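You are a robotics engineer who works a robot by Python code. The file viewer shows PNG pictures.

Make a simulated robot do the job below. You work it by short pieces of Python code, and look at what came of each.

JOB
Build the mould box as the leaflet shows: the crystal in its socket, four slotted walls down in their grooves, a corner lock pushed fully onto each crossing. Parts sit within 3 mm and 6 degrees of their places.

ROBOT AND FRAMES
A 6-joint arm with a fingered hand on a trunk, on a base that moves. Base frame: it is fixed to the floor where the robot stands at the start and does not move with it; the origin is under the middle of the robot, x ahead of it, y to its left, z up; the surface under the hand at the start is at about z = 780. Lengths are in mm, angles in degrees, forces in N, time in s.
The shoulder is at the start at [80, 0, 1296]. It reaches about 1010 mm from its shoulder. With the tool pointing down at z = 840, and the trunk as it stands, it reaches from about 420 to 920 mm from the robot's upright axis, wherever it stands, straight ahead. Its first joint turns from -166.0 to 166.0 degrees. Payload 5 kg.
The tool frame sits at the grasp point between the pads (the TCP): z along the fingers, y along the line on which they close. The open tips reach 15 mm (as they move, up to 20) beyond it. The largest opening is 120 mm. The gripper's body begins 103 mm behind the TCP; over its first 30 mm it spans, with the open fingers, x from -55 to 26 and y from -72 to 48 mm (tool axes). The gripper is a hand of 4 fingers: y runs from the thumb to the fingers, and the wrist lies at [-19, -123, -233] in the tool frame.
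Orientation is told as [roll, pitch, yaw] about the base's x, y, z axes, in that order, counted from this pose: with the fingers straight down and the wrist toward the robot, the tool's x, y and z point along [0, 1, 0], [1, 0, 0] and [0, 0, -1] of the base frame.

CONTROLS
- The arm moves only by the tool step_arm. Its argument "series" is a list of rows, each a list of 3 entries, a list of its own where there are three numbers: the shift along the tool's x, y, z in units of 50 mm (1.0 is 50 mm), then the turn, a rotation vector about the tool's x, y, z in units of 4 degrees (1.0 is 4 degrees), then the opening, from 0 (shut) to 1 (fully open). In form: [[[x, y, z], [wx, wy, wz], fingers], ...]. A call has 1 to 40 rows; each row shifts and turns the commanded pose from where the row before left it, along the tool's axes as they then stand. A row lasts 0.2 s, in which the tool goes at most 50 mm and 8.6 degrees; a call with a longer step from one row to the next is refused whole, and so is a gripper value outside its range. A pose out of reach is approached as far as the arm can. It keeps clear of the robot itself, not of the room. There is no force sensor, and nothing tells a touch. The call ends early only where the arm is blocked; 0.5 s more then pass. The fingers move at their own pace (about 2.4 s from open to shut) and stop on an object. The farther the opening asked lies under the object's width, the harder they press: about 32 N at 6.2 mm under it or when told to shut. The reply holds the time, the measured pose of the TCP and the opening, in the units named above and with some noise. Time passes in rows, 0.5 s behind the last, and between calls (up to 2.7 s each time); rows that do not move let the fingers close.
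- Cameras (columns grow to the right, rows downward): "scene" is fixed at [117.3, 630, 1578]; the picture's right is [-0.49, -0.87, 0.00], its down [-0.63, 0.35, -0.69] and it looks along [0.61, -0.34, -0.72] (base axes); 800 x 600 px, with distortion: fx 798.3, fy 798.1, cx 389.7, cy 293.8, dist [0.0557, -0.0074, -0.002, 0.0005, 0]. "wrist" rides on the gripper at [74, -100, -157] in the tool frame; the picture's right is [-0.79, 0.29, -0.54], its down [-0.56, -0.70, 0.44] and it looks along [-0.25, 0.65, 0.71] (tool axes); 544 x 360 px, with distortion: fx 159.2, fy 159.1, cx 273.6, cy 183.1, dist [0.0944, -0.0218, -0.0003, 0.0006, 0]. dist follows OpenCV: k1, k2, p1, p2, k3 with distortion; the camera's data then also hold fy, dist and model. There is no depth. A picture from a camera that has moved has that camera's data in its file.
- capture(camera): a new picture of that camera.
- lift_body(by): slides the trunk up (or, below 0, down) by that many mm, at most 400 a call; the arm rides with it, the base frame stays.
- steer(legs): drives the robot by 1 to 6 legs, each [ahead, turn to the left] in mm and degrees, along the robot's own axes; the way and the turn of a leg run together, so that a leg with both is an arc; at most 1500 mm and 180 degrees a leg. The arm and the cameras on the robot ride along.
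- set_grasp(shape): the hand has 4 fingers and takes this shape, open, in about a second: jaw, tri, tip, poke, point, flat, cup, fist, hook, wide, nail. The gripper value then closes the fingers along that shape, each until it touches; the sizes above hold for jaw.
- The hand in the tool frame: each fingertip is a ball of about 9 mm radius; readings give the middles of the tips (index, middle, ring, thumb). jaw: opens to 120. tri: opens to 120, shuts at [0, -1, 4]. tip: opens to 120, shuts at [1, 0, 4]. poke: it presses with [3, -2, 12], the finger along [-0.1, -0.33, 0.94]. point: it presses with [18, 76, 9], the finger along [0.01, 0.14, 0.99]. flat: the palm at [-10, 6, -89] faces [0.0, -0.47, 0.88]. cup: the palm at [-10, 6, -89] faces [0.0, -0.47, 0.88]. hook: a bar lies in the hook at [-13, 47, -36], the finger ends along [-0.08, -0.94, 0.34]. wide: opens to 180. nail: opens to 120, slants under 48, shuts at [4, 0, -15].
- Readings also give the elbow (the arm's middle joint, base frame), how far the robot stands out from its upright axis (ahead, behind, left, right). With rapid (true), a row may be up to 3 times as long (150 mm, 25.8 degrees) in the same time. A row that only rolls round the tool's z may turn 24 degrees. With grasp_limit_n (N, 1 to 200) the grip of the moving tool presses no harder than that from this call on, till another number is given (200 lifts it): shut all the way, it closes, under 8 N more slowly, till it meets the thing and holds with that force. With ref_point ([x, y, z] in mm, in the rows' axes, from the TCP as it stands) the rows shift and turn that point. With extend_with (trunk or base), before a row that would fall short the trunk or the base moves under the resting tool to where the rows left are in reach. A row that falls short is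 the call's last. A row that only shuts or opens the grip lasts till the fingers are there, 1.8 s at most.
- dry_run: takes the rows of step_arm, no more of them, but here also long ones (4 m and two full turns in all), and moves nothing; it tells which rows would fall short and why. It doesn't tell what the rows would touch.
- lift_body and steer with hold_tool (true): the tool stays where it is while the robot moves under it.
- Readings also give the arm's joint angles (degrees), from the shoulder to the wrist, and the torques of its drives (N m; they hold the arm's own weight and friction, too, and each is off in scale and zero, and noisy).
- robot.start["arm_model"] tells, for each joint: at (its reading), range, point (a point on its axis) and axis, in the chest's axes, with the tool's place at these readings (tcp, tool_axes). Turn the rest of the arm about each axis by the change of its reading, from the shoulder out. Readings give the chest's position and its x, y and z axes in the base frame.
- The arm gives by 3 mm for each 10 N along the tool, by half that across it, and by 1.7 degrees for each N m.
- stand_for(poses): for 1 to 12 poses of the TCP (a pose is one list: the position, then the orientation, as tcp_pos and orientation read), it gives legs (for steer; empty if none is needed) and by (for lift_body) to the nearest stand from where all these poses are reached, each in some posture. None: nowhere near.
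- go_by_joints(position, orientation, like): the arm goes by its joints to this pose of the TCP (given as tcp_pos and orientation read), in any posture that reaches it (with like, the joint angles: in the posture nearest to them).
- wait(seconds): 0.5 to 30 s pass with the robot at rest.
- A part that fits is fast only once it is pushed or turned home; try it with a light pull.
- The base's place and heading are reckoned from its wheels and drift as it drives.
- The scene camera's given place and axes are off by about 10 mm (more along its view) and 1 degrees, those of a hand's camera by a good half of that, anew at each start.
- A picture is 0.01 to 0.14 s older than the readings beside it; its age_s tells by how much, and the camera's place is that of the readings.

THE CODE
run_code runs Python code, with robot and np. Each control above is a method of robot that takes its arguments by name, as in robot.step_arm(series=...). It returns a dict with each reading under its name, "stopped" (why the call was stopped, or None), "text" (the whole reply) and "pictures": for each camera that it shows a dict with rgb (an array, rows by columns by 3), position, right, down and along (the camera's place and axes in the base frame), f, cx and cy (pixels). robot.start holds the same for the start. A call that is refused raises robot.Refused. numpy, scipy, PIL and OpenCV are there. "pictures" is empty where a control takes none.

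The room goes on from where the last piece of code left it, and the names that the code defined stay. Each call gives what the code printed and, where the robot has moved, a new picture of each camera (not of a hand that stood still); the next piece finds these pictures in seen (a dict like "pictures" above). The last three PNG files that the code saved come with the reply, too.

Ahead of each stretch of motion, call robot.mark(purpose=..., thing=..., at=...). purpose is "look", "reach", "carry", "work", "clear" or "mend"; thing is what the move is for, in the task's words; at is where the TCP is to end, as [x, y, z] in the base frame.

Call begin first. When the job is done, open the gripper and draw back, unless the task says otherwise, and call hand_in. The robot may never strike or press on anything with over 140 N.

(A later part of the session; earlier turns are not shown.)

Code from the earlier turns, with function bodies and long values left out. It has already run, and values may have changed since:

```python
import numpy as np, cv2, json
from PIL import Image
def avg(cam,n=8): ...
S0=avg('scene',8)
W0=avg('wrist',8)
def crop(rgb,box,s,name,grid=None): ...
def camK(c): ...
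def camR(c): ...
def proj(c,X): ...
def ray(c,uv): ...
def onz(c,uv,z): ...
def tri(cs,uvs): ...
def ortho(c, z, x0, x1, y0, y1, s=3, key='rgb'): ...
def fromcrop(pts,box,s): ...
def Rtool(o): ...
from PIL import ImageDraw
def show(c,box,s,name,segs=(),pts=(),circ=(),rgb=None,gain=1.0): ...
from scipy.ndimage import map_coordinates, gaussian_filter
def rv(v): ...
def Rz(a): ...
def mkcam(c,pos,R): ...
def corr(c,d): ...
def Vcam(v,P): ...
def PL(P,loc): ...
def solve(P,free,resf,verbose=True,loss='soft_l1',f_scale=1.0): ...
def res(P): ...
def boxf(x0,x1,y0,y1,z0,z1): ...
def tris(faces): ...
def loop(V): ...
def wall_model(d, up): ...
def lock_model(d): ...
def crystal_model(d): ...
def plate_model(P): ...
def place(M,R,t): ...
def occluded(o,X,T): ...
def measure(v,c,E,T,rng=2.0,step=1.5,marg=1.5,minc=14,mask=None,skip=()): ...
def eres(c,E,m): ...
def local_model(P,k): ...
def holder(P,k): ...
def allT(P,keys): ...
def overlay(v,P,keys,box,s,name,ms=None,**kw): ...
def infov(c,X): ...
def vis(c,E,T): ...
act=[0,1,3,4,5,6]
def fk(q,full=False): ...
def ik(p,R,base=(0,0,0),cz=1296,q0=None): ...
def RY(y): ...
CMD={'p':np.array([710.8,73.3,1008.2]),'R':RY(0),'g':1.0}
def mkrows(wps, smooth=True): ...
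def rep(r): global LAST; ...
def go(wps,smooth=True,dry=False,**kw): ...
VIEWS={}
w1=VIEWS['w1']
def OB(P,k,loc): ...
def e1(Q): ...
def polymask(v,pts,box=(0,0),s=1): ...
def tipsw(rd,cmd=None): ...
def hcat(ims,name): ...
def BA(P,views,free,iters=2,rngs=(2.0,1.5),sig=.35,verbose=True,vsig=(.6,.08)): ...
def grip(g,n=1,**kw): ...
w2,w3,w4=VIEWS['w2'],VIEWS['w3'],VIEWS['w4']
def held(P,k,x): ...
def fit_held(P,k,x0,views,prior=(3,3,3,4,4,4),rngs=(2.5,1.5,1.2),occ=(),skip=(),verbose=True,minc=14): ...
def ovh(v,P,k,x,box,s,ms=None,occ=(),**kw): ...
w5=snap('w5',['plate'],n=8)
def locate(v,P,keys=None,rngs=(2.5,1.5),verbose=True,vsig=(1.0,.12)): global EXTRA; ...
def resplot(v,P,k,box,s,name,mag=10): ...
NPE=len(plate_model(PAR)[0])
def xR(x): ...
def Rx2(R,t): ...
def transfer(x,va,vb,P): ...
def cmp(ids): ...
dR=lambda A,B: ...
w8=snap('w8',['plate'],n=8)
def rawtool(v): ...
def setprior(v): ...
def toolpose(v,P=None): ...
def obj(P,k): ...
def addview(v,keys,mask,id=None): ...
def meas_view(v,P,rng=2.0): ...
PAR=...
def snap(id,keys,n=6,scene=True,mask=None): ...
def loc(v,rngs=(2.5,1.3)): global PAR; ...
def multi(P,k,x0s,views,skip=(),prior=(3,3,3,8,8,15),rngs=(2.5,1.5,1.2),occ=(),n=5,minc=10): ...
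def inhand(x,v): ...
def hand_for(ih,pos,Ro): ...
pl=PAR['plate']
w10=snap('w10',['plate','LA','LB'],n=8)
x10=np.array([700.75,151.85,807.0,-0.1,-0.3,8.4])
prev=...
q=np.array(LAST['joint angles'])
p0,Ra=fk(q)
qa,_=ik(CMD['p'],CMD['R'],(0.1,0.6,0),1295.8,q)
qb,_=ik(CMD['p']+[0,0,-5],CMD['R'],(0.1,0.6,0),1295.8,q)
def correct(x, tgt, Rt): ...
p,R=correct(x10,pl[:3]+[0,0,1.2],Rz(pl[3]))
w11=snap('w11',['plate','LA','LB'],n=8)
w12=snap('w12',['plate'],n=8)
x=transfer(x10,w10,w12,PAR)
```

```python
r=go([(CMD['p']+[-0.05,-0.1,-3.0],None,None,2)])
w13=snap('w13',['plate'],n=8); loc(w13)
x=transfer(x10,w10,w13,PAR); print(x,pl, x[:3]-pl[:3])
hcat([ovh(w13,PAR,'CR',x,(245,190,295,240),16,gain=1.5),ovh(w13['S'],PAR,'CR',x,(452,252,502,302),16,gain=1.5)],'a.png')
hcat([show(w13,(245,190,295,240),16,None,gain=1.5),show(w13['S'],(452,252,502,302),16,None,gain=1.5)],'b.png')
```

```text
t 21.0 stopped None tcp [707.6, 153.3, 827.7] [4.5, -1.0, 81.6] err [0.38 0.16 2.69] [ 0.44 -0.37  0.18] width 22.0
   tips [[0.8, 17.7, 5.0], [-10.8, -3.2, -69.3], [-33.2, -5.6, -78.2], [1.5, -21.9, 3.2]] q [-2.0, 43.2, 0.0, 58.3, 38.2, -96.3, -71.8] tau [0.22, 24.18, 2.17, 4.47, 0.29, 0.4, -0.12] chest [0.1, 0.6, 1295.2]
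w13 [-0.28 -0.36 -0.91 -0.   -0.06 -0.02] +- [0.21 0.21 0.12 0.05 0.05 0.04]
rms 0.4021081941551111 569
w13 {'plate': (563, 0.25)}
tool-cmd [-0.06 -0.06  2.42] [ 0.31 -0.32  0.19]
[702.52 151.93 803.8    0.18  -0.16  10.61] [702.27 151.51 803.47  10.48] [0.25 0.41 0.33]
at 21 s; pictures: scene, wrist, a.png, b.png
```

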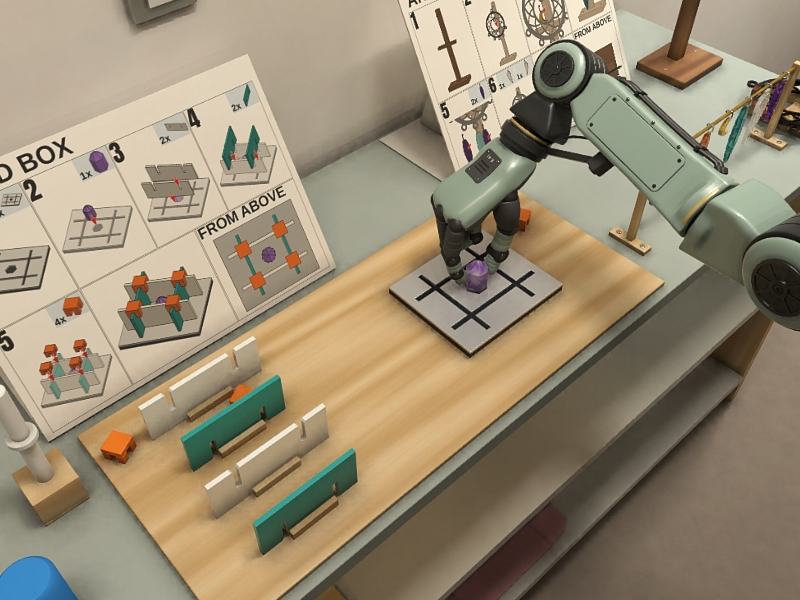

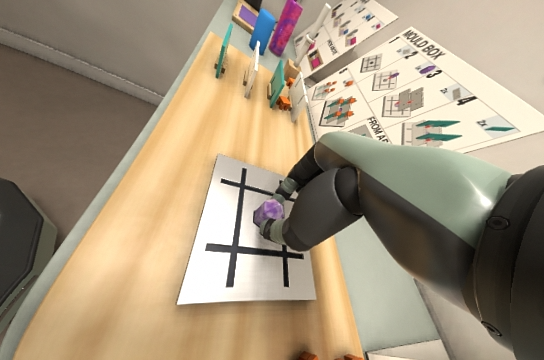

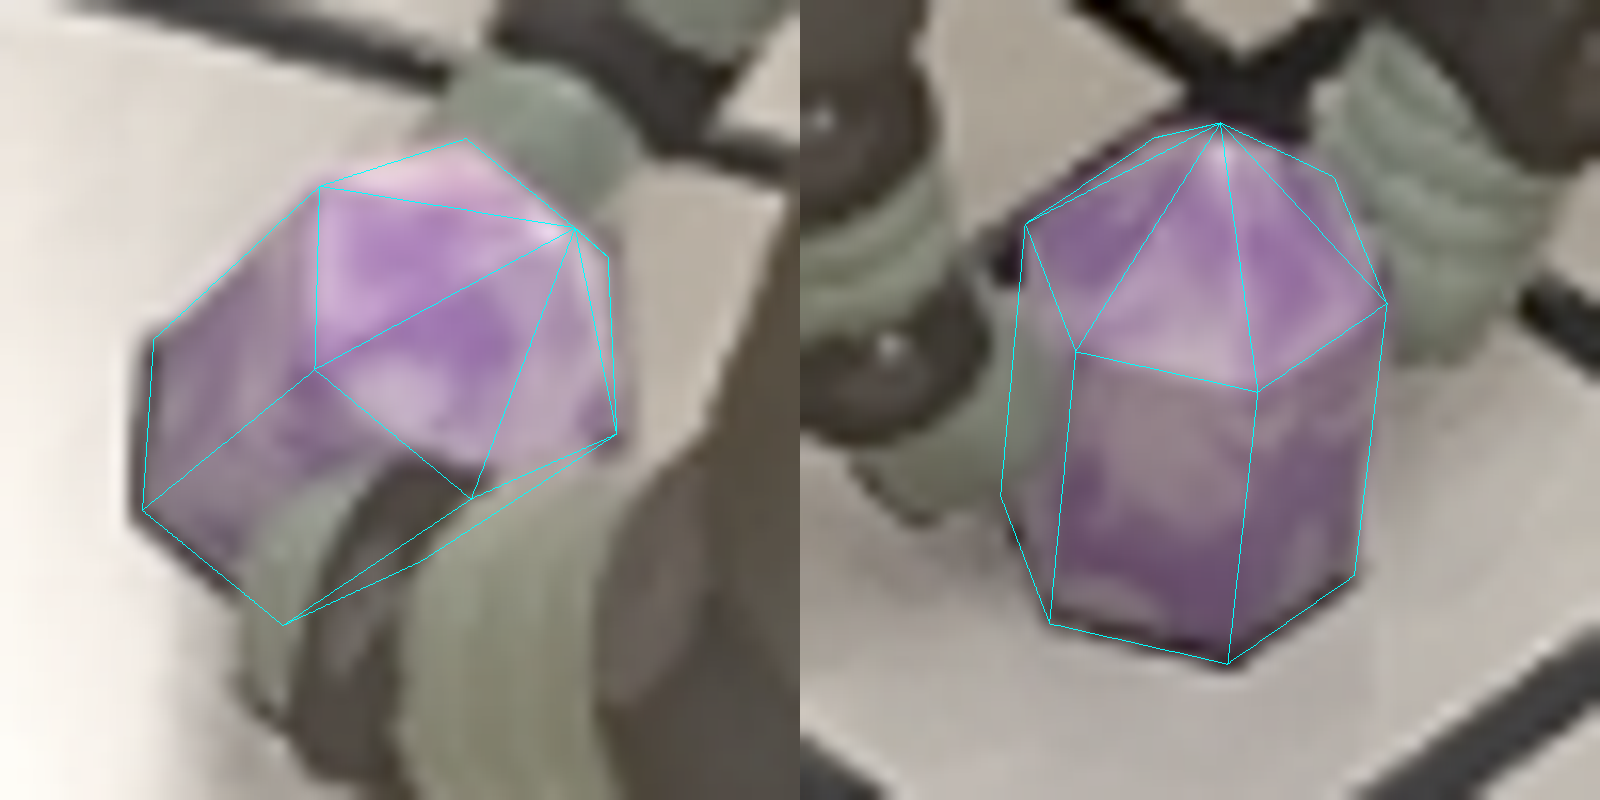

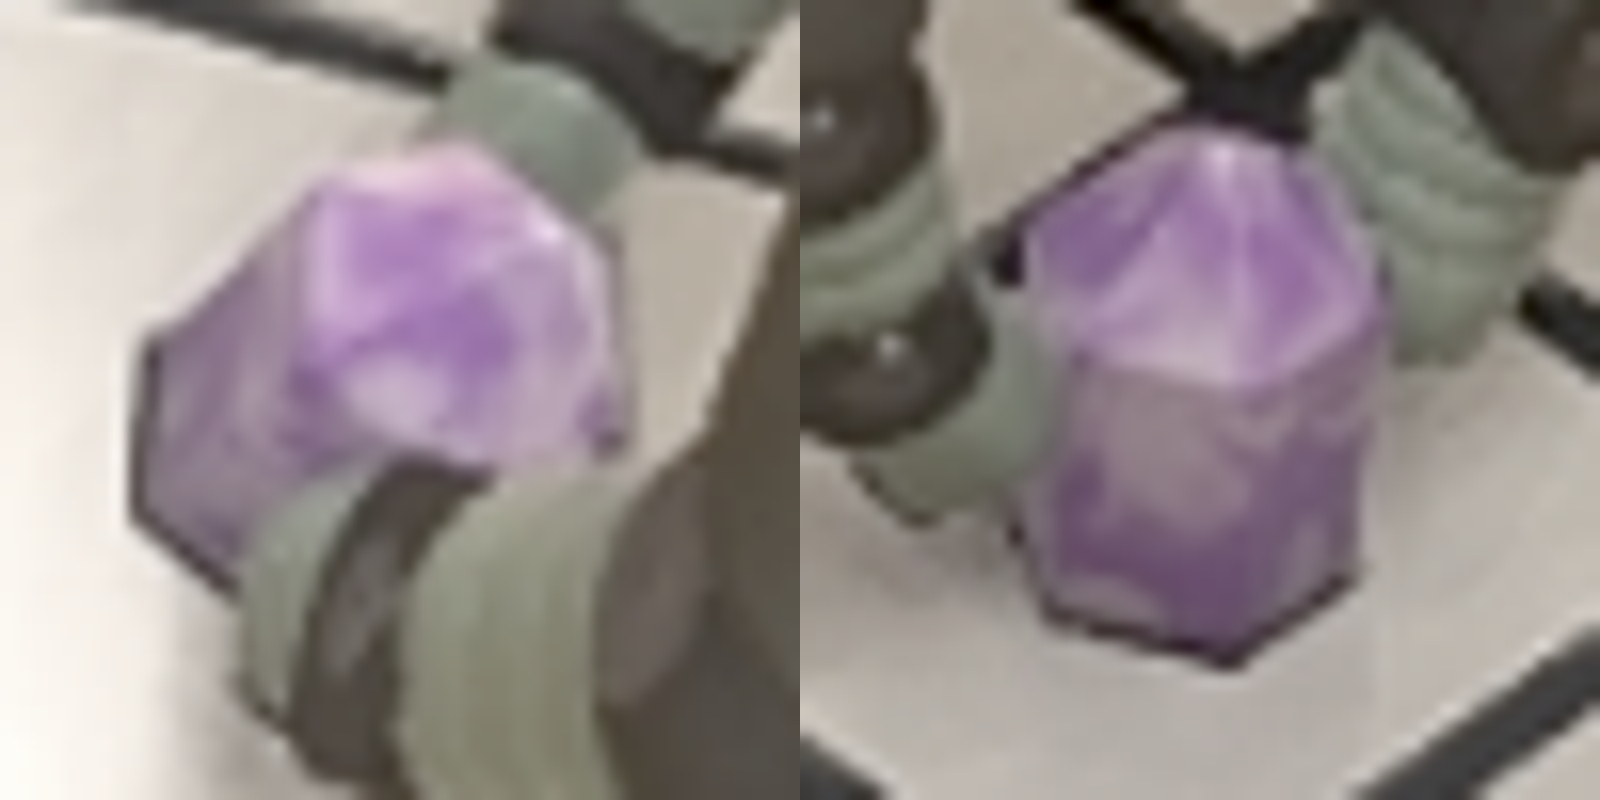

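```python
r=go([(CMD['p']+[-0.1,-0.4,0.8],None,None,1),(CMD['p']+[-0.3,-1.2,0.8],None,None,2)])
w14=snap('w14',['plate'],n=8); loc(w14)
x=transfer(x10,w10,w14,PAR); print(x,pl, x[:3]-pl[:3])
hcat([show(w14,(245,190,295,240),16,None,gain=1.5),show(w14['S'],(452,252,502,302),16,None,gain=1.5)],'b.png')
```

```text
t 22.2 stopped None tcp [707.7, 152.8, 827.8] [4.7, -0.7, 81.6] err [0.78 0.86 1.99] [ 0.17 -0.13  0.19] width 22.4
   tips [[0.8, 17.7, 5.0], [-10.8, -3.2, -69.3], [-33.2, -5.6, -78.2], [1.5, -21.9, 3.2]] q [-1.9, 43.3, 0.0, 58.2, 38.2, -96.4, -71.8] tau [1.43, 26.64, 2.38, 5.63, 0.42, 0.36, -0.17] chest [0.2, 0.8, 1295.1]
w14 [-0.41 -0.53 -0.82  0.02 -0.05  0.02] +- [0.22 0.21 0.12 0.05 0.05 0.04]
rms 0.3893975009994195 565
w14 {'plate': (559, 0.24)}
tool-cmd [0.28 0.65 1.88] [ 0.32 -0.18  0.17]
[702.5  151.44 804.08   0.22  -0.03  10.59] [702.27 151.51 803.47  10.48] [ 0.23 -0.07  0.61]
at 22 s; pictures: scene, wrist, b.png
```

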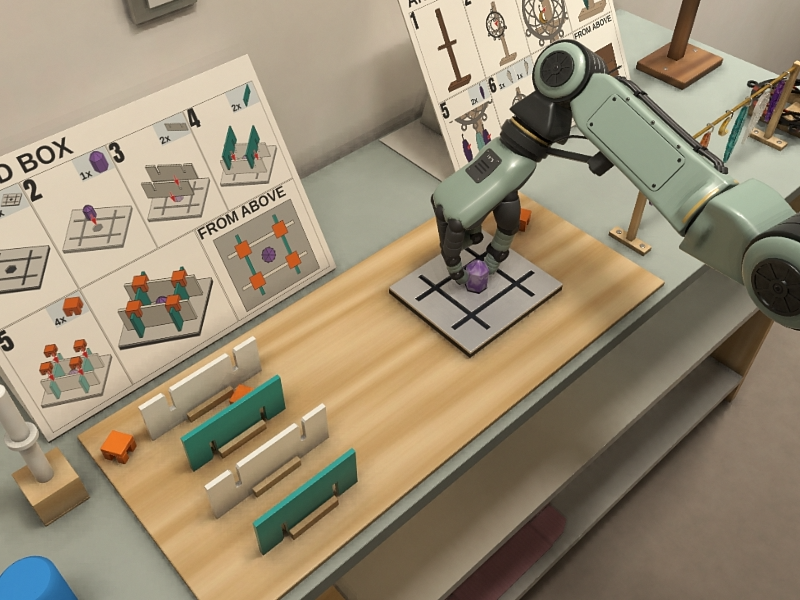

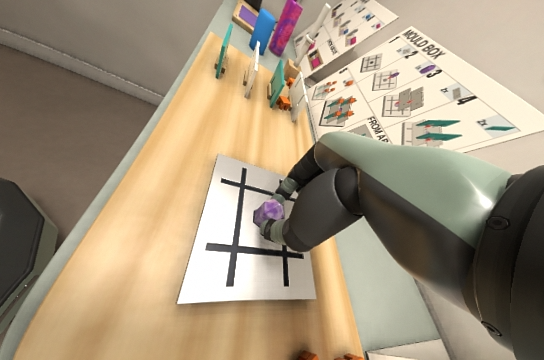

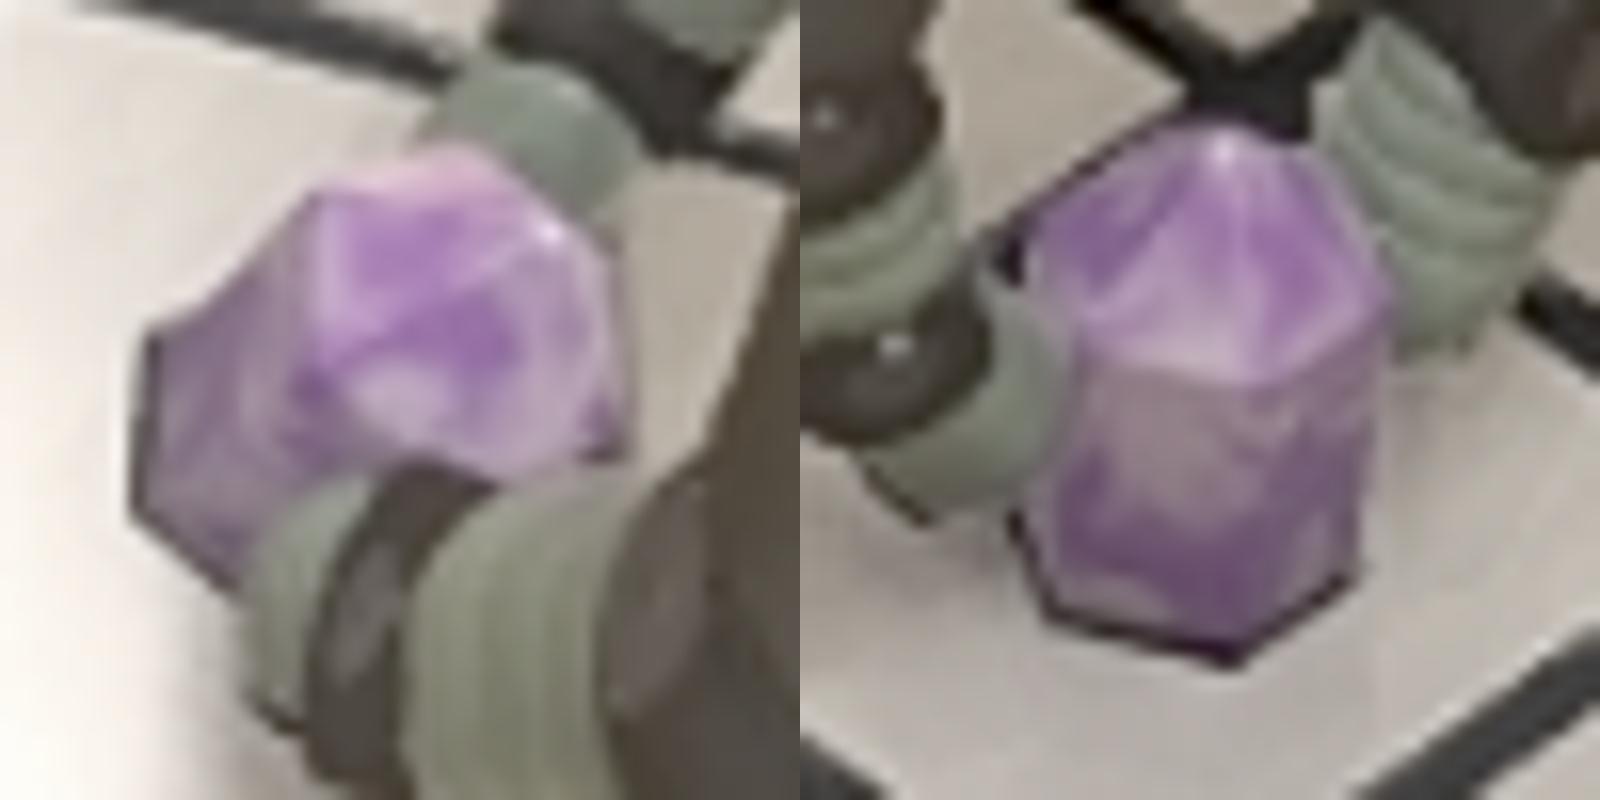

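```python
def gapprof(v,az,z=0):
    c=Vcam(v,PAR); n=np.array([np.cos(np.radians(az)),np.sin(np.radians(az)),0]); t=np.array([-n[1],n[0],0])
    ds=np.arange(7,20.01,.25); ts=np.linspace(-3.5,3.5,15)
    X=pl[:3]+ds[:,None,None]*n+ts[None,:,None]*t; uv=proj(c,X.reshape(-1,3))
    g=v['rgbf'].mean(2); return ds,map_coordinates(g,[uv[:,1],uv[:,0]],order=3).reshape(len(ds),-1).mean(1)
import matplotlib; matplotlib.use('Agg')
import matplotlib.pyplot as plt
fig,ax=plt.subplots(2,3,figsize=(15,9)); ax=ax.ravel()
for a,(cam,az) in zip(ax,[('S',70.5),('S',130.5),('S',190.5),('W',190.5),('W',250.5)]):
    for nm,v in (('w11',w11),('w12',w12),('w13',w13),('w14',w14)):
        a.plot(*gapprof(v['S'] if cam=='S' else v,az),label=nm)
    if cam=='S': a.plot(*gapprof(S0,az),'k',label='empty')
    a.set_title(f'{cam} {az}'); a.grid(); a.legend(); a.axvline(13.47)
fig.savefig('a.png')
```

```text
Traceback (most recent call last):
  File "code38", line 7, in <module>
    import matplotlib; matplotlib.use('Agg')
    ^^^^^^^^^^^^^^^^^
ModuleNotFoundError: No module named 'matplotlib'
at 22 s; pictures: none, as the robot has not moved
```

```python
def plot(curves,title,xr,yr,W=520,H=400,vl=()):
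    im=Image.new('RGB',(W,H),'white'); d=ImageDraw.Draw(im); T=lambda x,y:((x-xr[0])/(xr[1]-xr[0])*W,H-(y-yr[0])/(yr[1]-yr[0])*H)
    for gx in range(int(np.ceil(xr[0])),int(xr[1])+1): d.line([T(gx,yr[0]),T(gx,yr[1])],fill=(225,225,225)); d.text((T(gx,0)[0]+2,H-12),str(gx),fill='black')
    for x_ in vl: d.line([T(x_,yr[0]),T(x_,yr[1])],fill=(150,150,255))
    for (xs,ys),col in zip(curves,['red','green','blue','orange','black','purple']): d.line([T(a,b) for a,b in zip(xs,ys)],fill=col,width=2)
    d.text((5,5),title,fill='black'); return im
ims=[]
for cam,az in [('S',70.5),('S',130.5),('S',190.5),('W',190.5),('W',250.5)]:
    cv=[gapprof(v['S'] if cam=='S' else v,az) for v in (w11,w12,w13,w14)]
    if cam=='S': cv.append(gapprof(S0,az))
    ims.append(plot(cv,f'{cam} {az}',(7,20),(0,255),vl=[13.47]))
hcat(ims[:3],'a.png'); hcat(ims[3:],'b.png')
```

```text
at 22 s; pictures: a.png, b.png
```

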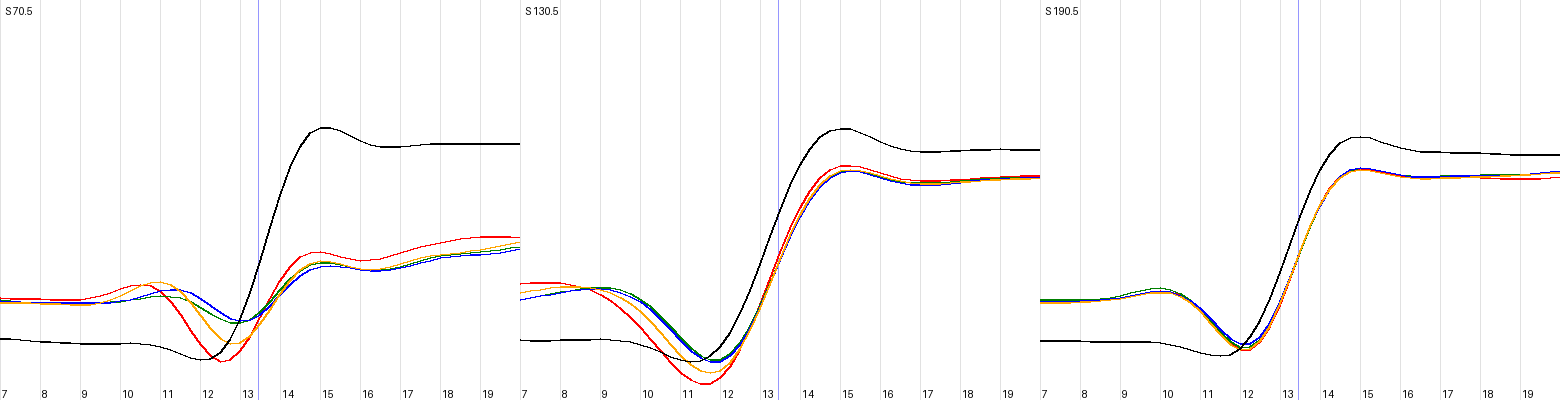

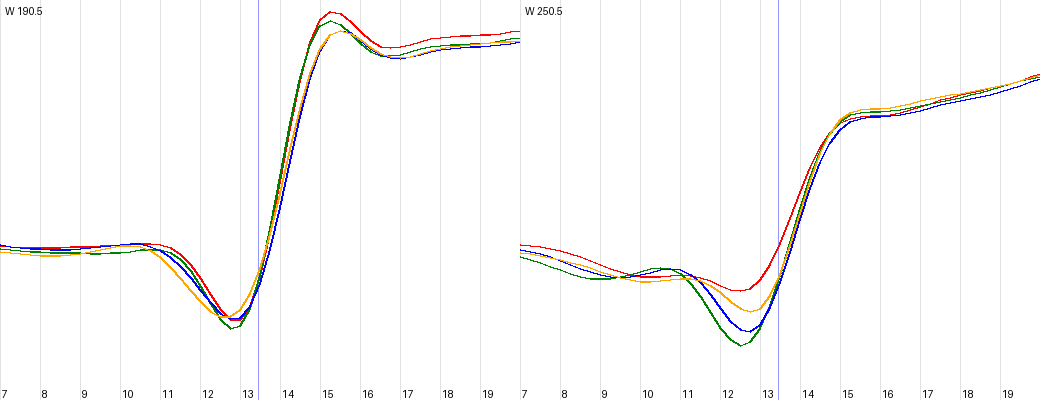

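```python
r=go([(CMD['p']+[-1.4,1.4,0],None,None,3)])
w15=snap('w15',['plate'],n=8); loc(w15)
x=transfer(x10,w10,w15,PAR); print(x,pl, x[:3]-pl[:3])
hcat([show(w15,(245,190,295,240),16,None,gain=1.5),show(w15['S'],(452,252,502,302),16,None,gain=1.5)],'b.png')
```

```text
t 23.0 stopped None tcp [707.7, 152.6, 827.8] [4.6, -0.8, 81.5] err [ 2.18 -0.74  1.99] [ 0.25 -0.24  0.09] width 22.5
   tips [[0.8, 17.7, 5.0], [-10.8, -3.2, -69.3], [-33.2, -5.6, -78.2], [0.9, -22.1, 3.1]] q [-2.0, 43.0, 0.0, 58.8, 38.1, -96.5, -71.6] tau [-0.38, 25.25, 2.5, 4.96, 0.8, -0.29, 0.05] chest [0.6, 0.6, 1295.1]
w15 [-0.59 -0.54 -0.83  0.04 -0.09 -0.08] +- [0.21 0.21 0.12 0.05 0.05 0.04]
rms 0.3724402329432327 563
w15 {'plate': (557, 0.23)}
tool-cmd [ 1.07 -0.26  1.75] [ 0.22 -0.22  0.1 ]
[701.9  151.89 803.94   0.11  -0.04  10.53] [702.27 151.51 803.47  10.48] [-0.37  0.38  0.47]
at 23 s; pictures: scene, wrist, b.png
```

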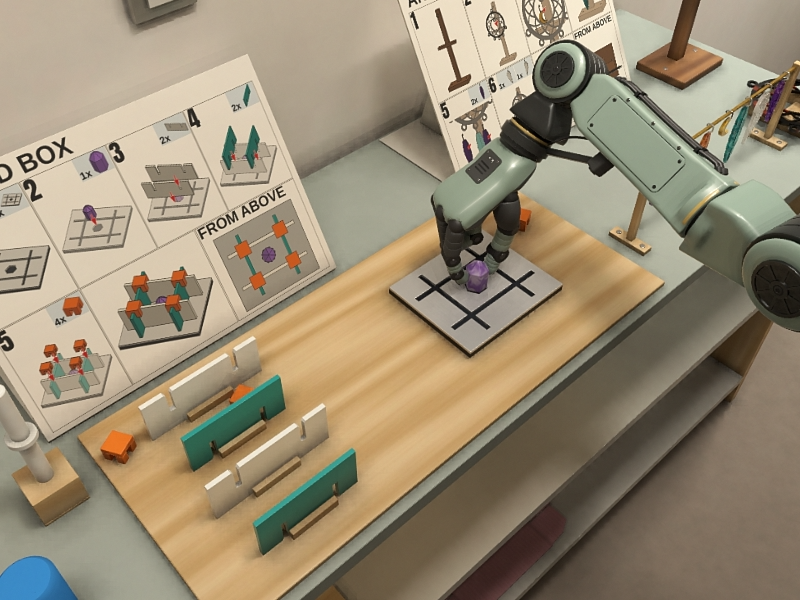

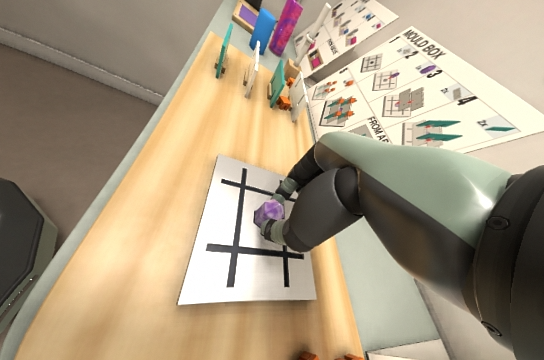

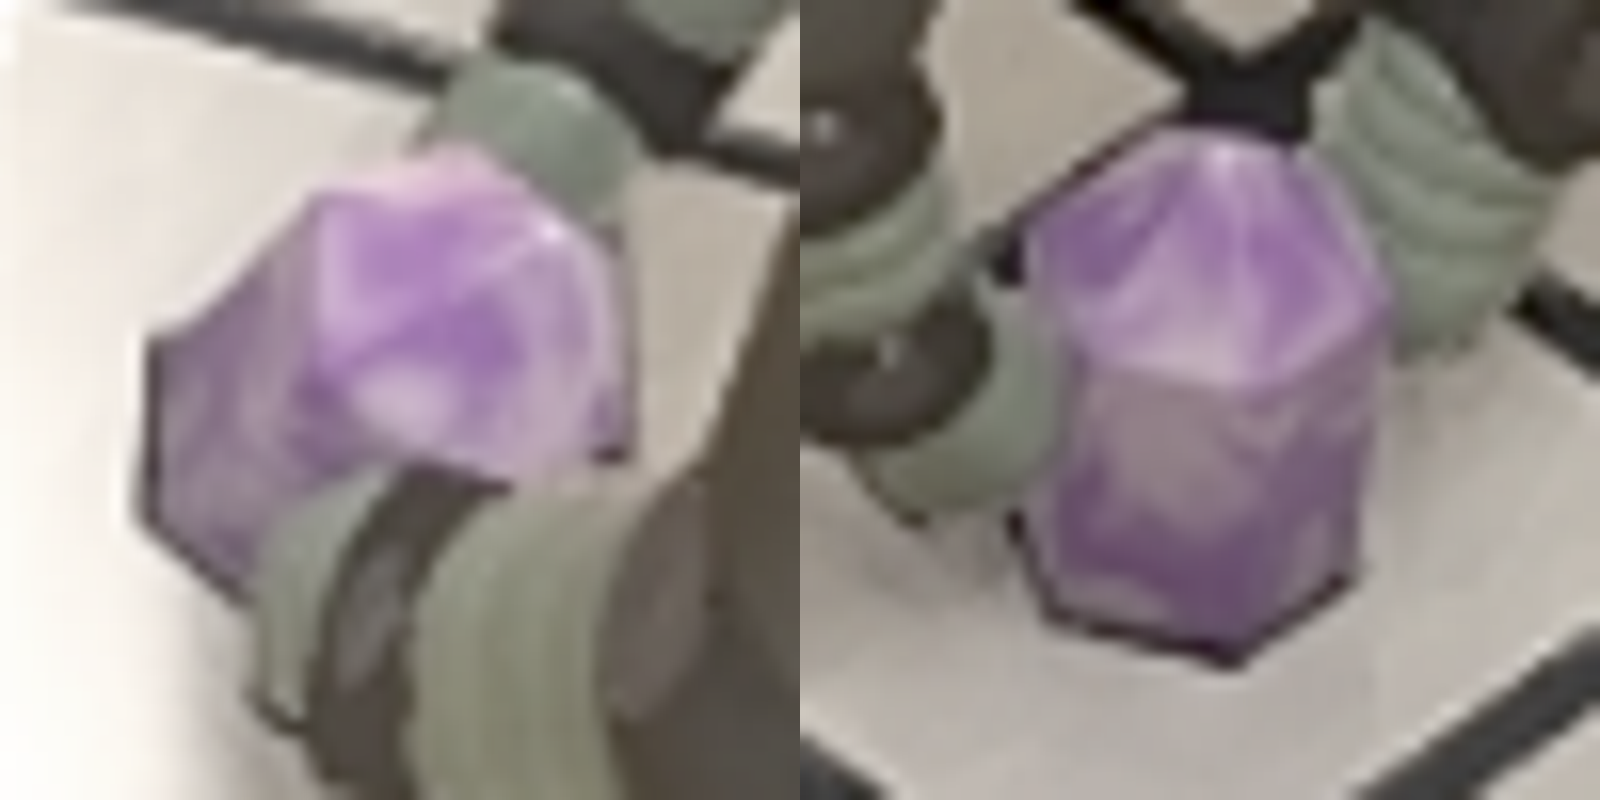

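```python
# inward (towards the dark) normals of the groove and socket edges
E0=plate_model(PAR)[0]
def darkfn(P,xy):
    a,b,g1,g2,Lt,Lw=P['pdim']; w1_,w2_,hr,th=P['gw']; x,y=xy
    return (abs(abs(x)-g1)<w1_ and abs(y)<Lw) or (abs(abs(y)-g2)<w2_ and abs(x)<Lt) or all(x*np.cos(t)+y*np.sin(t)<hr*.866 for t in np.radians(np.arange(6)*60))
NIN=np.zeros((NPE,3))
for i,(a,b) in enumerate(E0):
    d=(b-a)/np.linalg.norm(b-a); n=np.array([-d[1],d[0],0]); m=(a+b)/2
    if 4<=i<NPE-4: NIN[i]=n if darkfn(PAR,(m+.5*n)[:2]) else -n
    else: NIN[i]=n if n@m>0 else -n
for v in [S0,W0,w1,w2,w4,w5,w8,w10,w12,w14]:
    c=Vcam(v,PAR); m=v['m']['plate']; E=obj(PAR,'plate')[0]; r_=eres(c,E,m); I=m[:,0].astype(int)
    X=E[I,0]+m[:,1:2]*(E[I,1]-E[I,0]); N=NIN[I]@Rz(pl[3]).T; J=((proj(c,X+.1*N)-proj(c,X))*m[:,4:6]).sum(1)/.1
    off=-r_/J  # measured edge offset towards the dark in mm
    V=c['position']-X; f=(V*N).sum(1)/V[:,2]
    s=''
    for nm,sel in (('outer',I<4),('groove',(I>=4)&(I<NPE-10)),('hex',(I>=NPE-10))):
        for lo,hi in((-9,-.3),(-.3,.3),(.3,9)):
            k=sel&(f>lo)&(f<=hi); s+=f' {np.median(off[k]):5.2f}({k.sum():3d})' if k.sum()>3 else '     -     '
        s+=' |'
    print(v.get('id','S0').ljust(4),s)
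```

```text
S0    -0.27(135)     -       0.84(129) |  0.18(209)     -      -0.13(208) |  0.21( 15)     -      -0.17( 15) |
w0    -0.37( 55) -0.03(197)     -      |  0.10( 45)  0.05(265) -0.01( 44) |     -      -0.03( 23)  0.09(  4) |
w1     0.30( 89)     -       0.69( 59) |  0.36(105) -0.06(163)  0.58(104) |  0.07( 14) -0.09(  7)  0.29( 13) |
w2     0.31(103)     -       0.45( 62) |  0.35(121) -0.06(131)  0.24(160) |  0.07( 15) -0.05(  8)  0.55( 15) |
w4    -0.04( 56) -0.05(174)     -      |  0.06( 92) -0.11(104) -0.01( 84) | -0.13(  7)     -          -      |
w5     0.01( 60) -0.03(183)     -      |  0.08( 93) -0.11(106)  0.02( 86) | -0.27(  7)     -          -      |
w8    -0.06(132)     -      -0.04(116) |  0.13(113) -0.10( 83)  0.02(106) | -0.07(  4)     -          -      |
w10   -0.06( 61) -0.09(192)     -      | -0.07(114) -0.21( 69)  0.10(114) | -0.37(  7)     -          -      |
w12   -0.12( 61) -0.08(195)     -      |  0.17( 46) -0.22(139)  0.07(114) | -0.40(  8)     -          -      |
w14   -0.07( 61) -0.10(195)     -      |  0.19( 45) -0.25(136)  0.06(114) | -0.55(  8)     -          -      |
at 23 s; pictures: none, as the robot has not moved
```

```python
def ovc(v,box,s=18,gain=1.5): return show(v,box,s,None,gain=gain)
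hcat([ovc(w1,(233,205,275,247)),ovc(w2,(250,192,292,234))],'a.png')
hcat([ovc(w4,(245,190,290,235)),ovc(w4['S'],(455,252,500,297))],'b.png')
hcat([show(S0,(75,135,125,185),16,None,gain=1.2),show(S0,(70,190,120,240),16,None,gain=1.2)],'c.png')
```

```text
at 23 s; pictures: a.png, b.png, c.png
```

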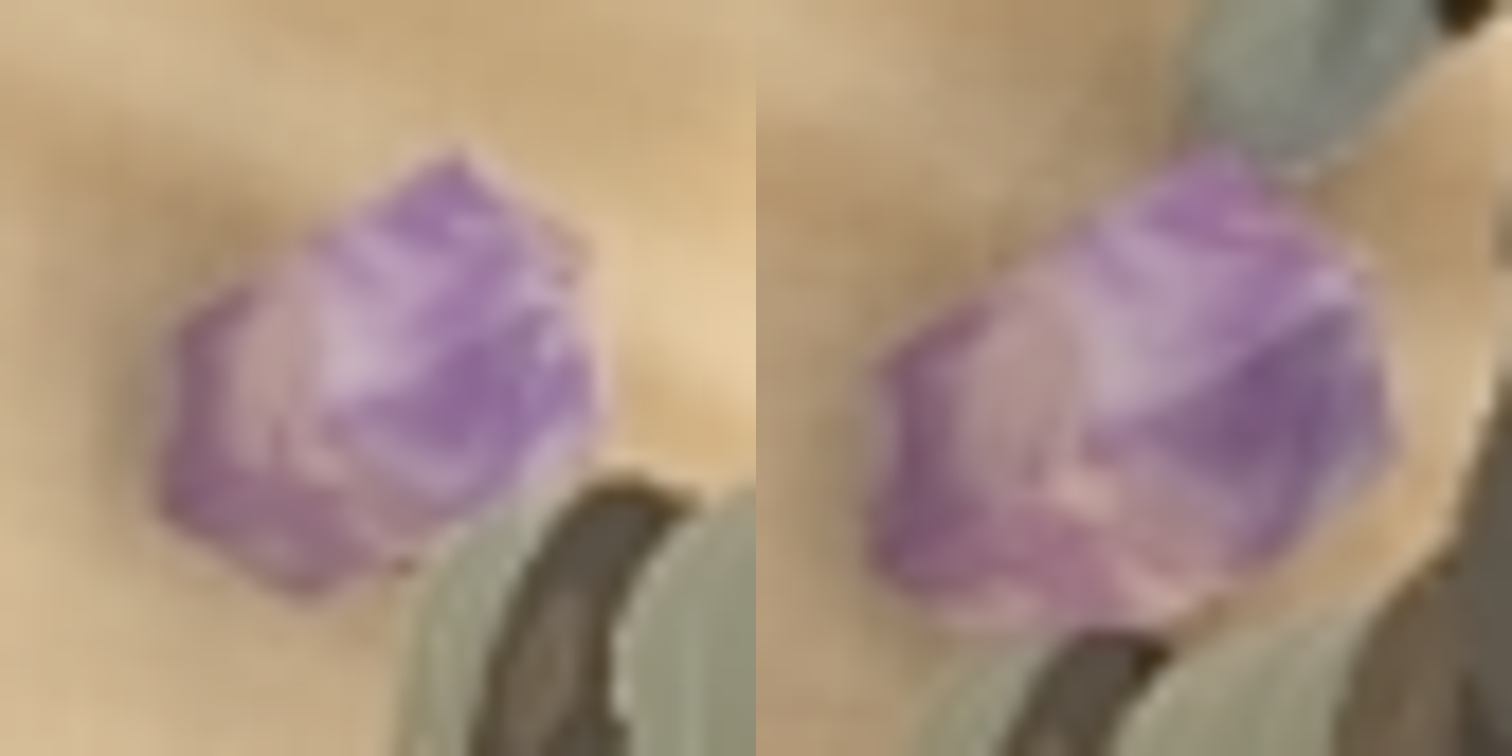

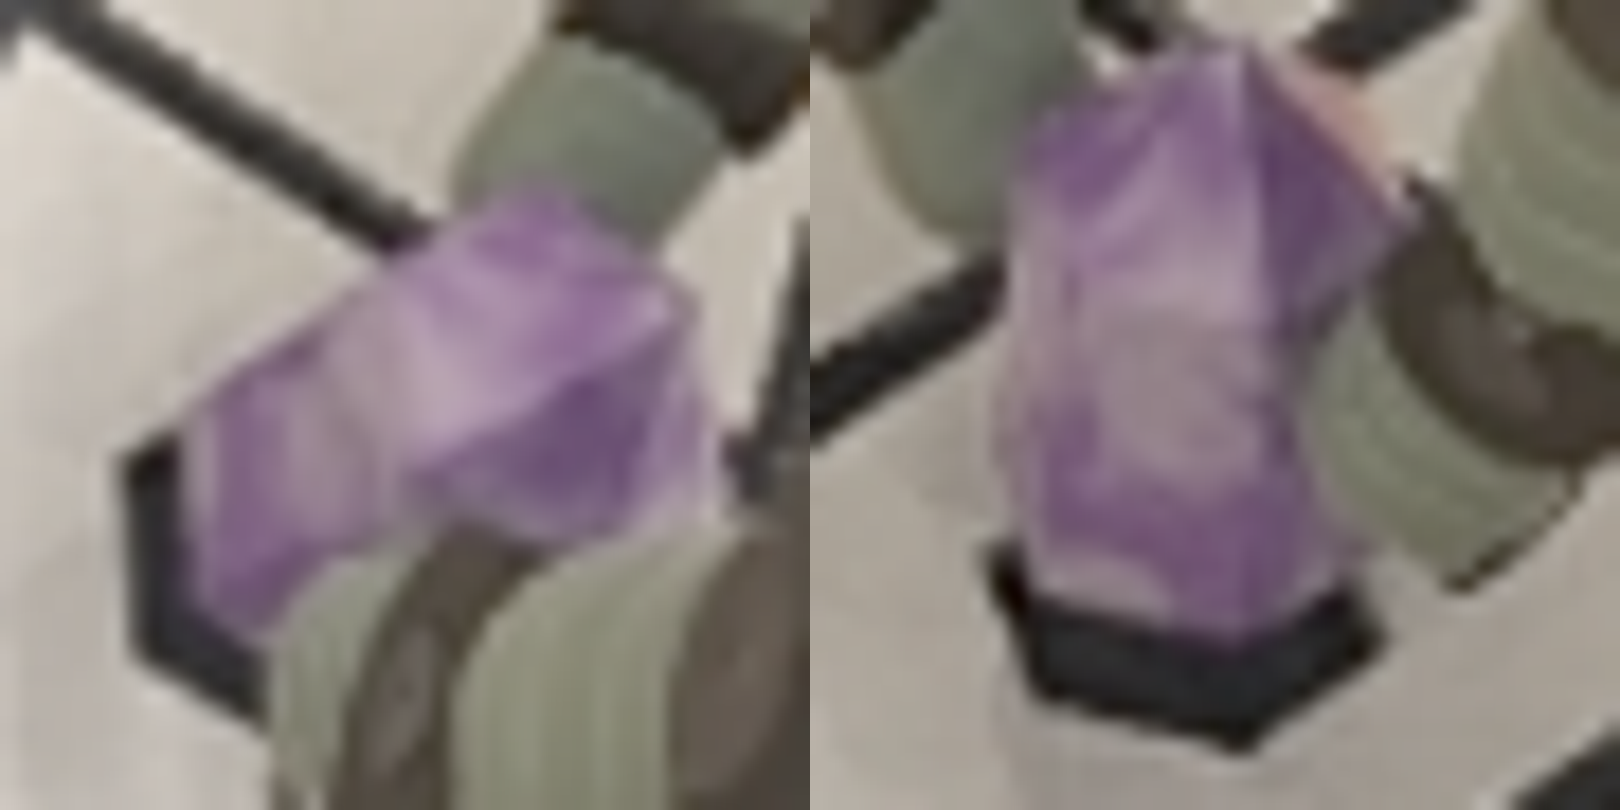

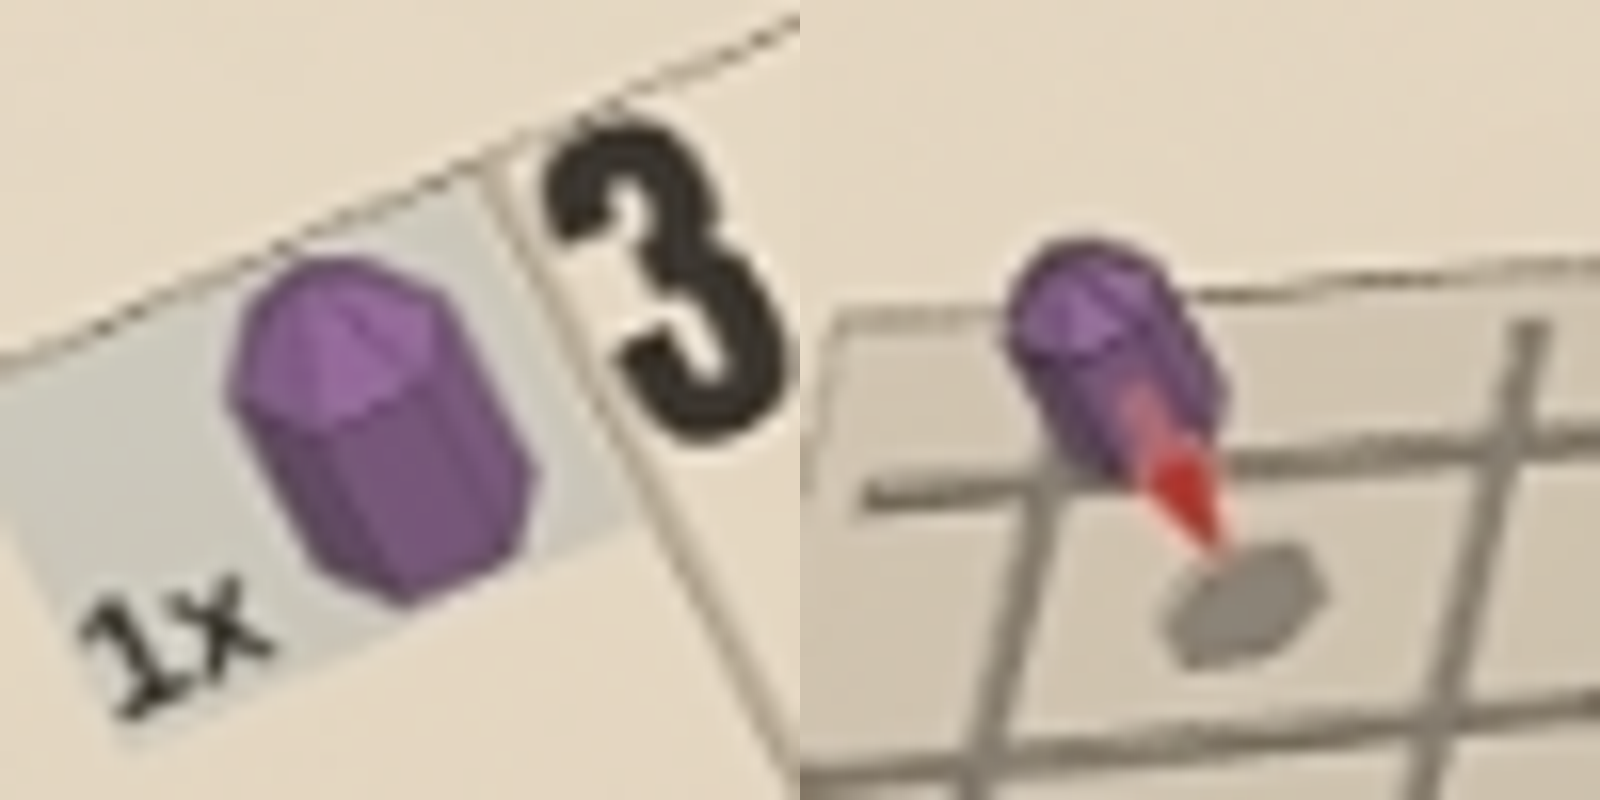

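```python
hcat([show(w2,(235,80,310,165),10,None),show(S0,(228,212,310,297),10,None)],'a.png')
hcat([show(w2,(259,112,283,136),32,None,gain=1.5),show(S0,(256,243,280,267),32,None,gain=1.5)],'b.png')
hcat([show(w1,(80,15,220,130),7,None,gain=1.2),show(S0,(112,255,222,360),7,None,gain=1.2)],'c.png')
```

```text
at 23 s; pictures: a.png, b.png, c.png
```

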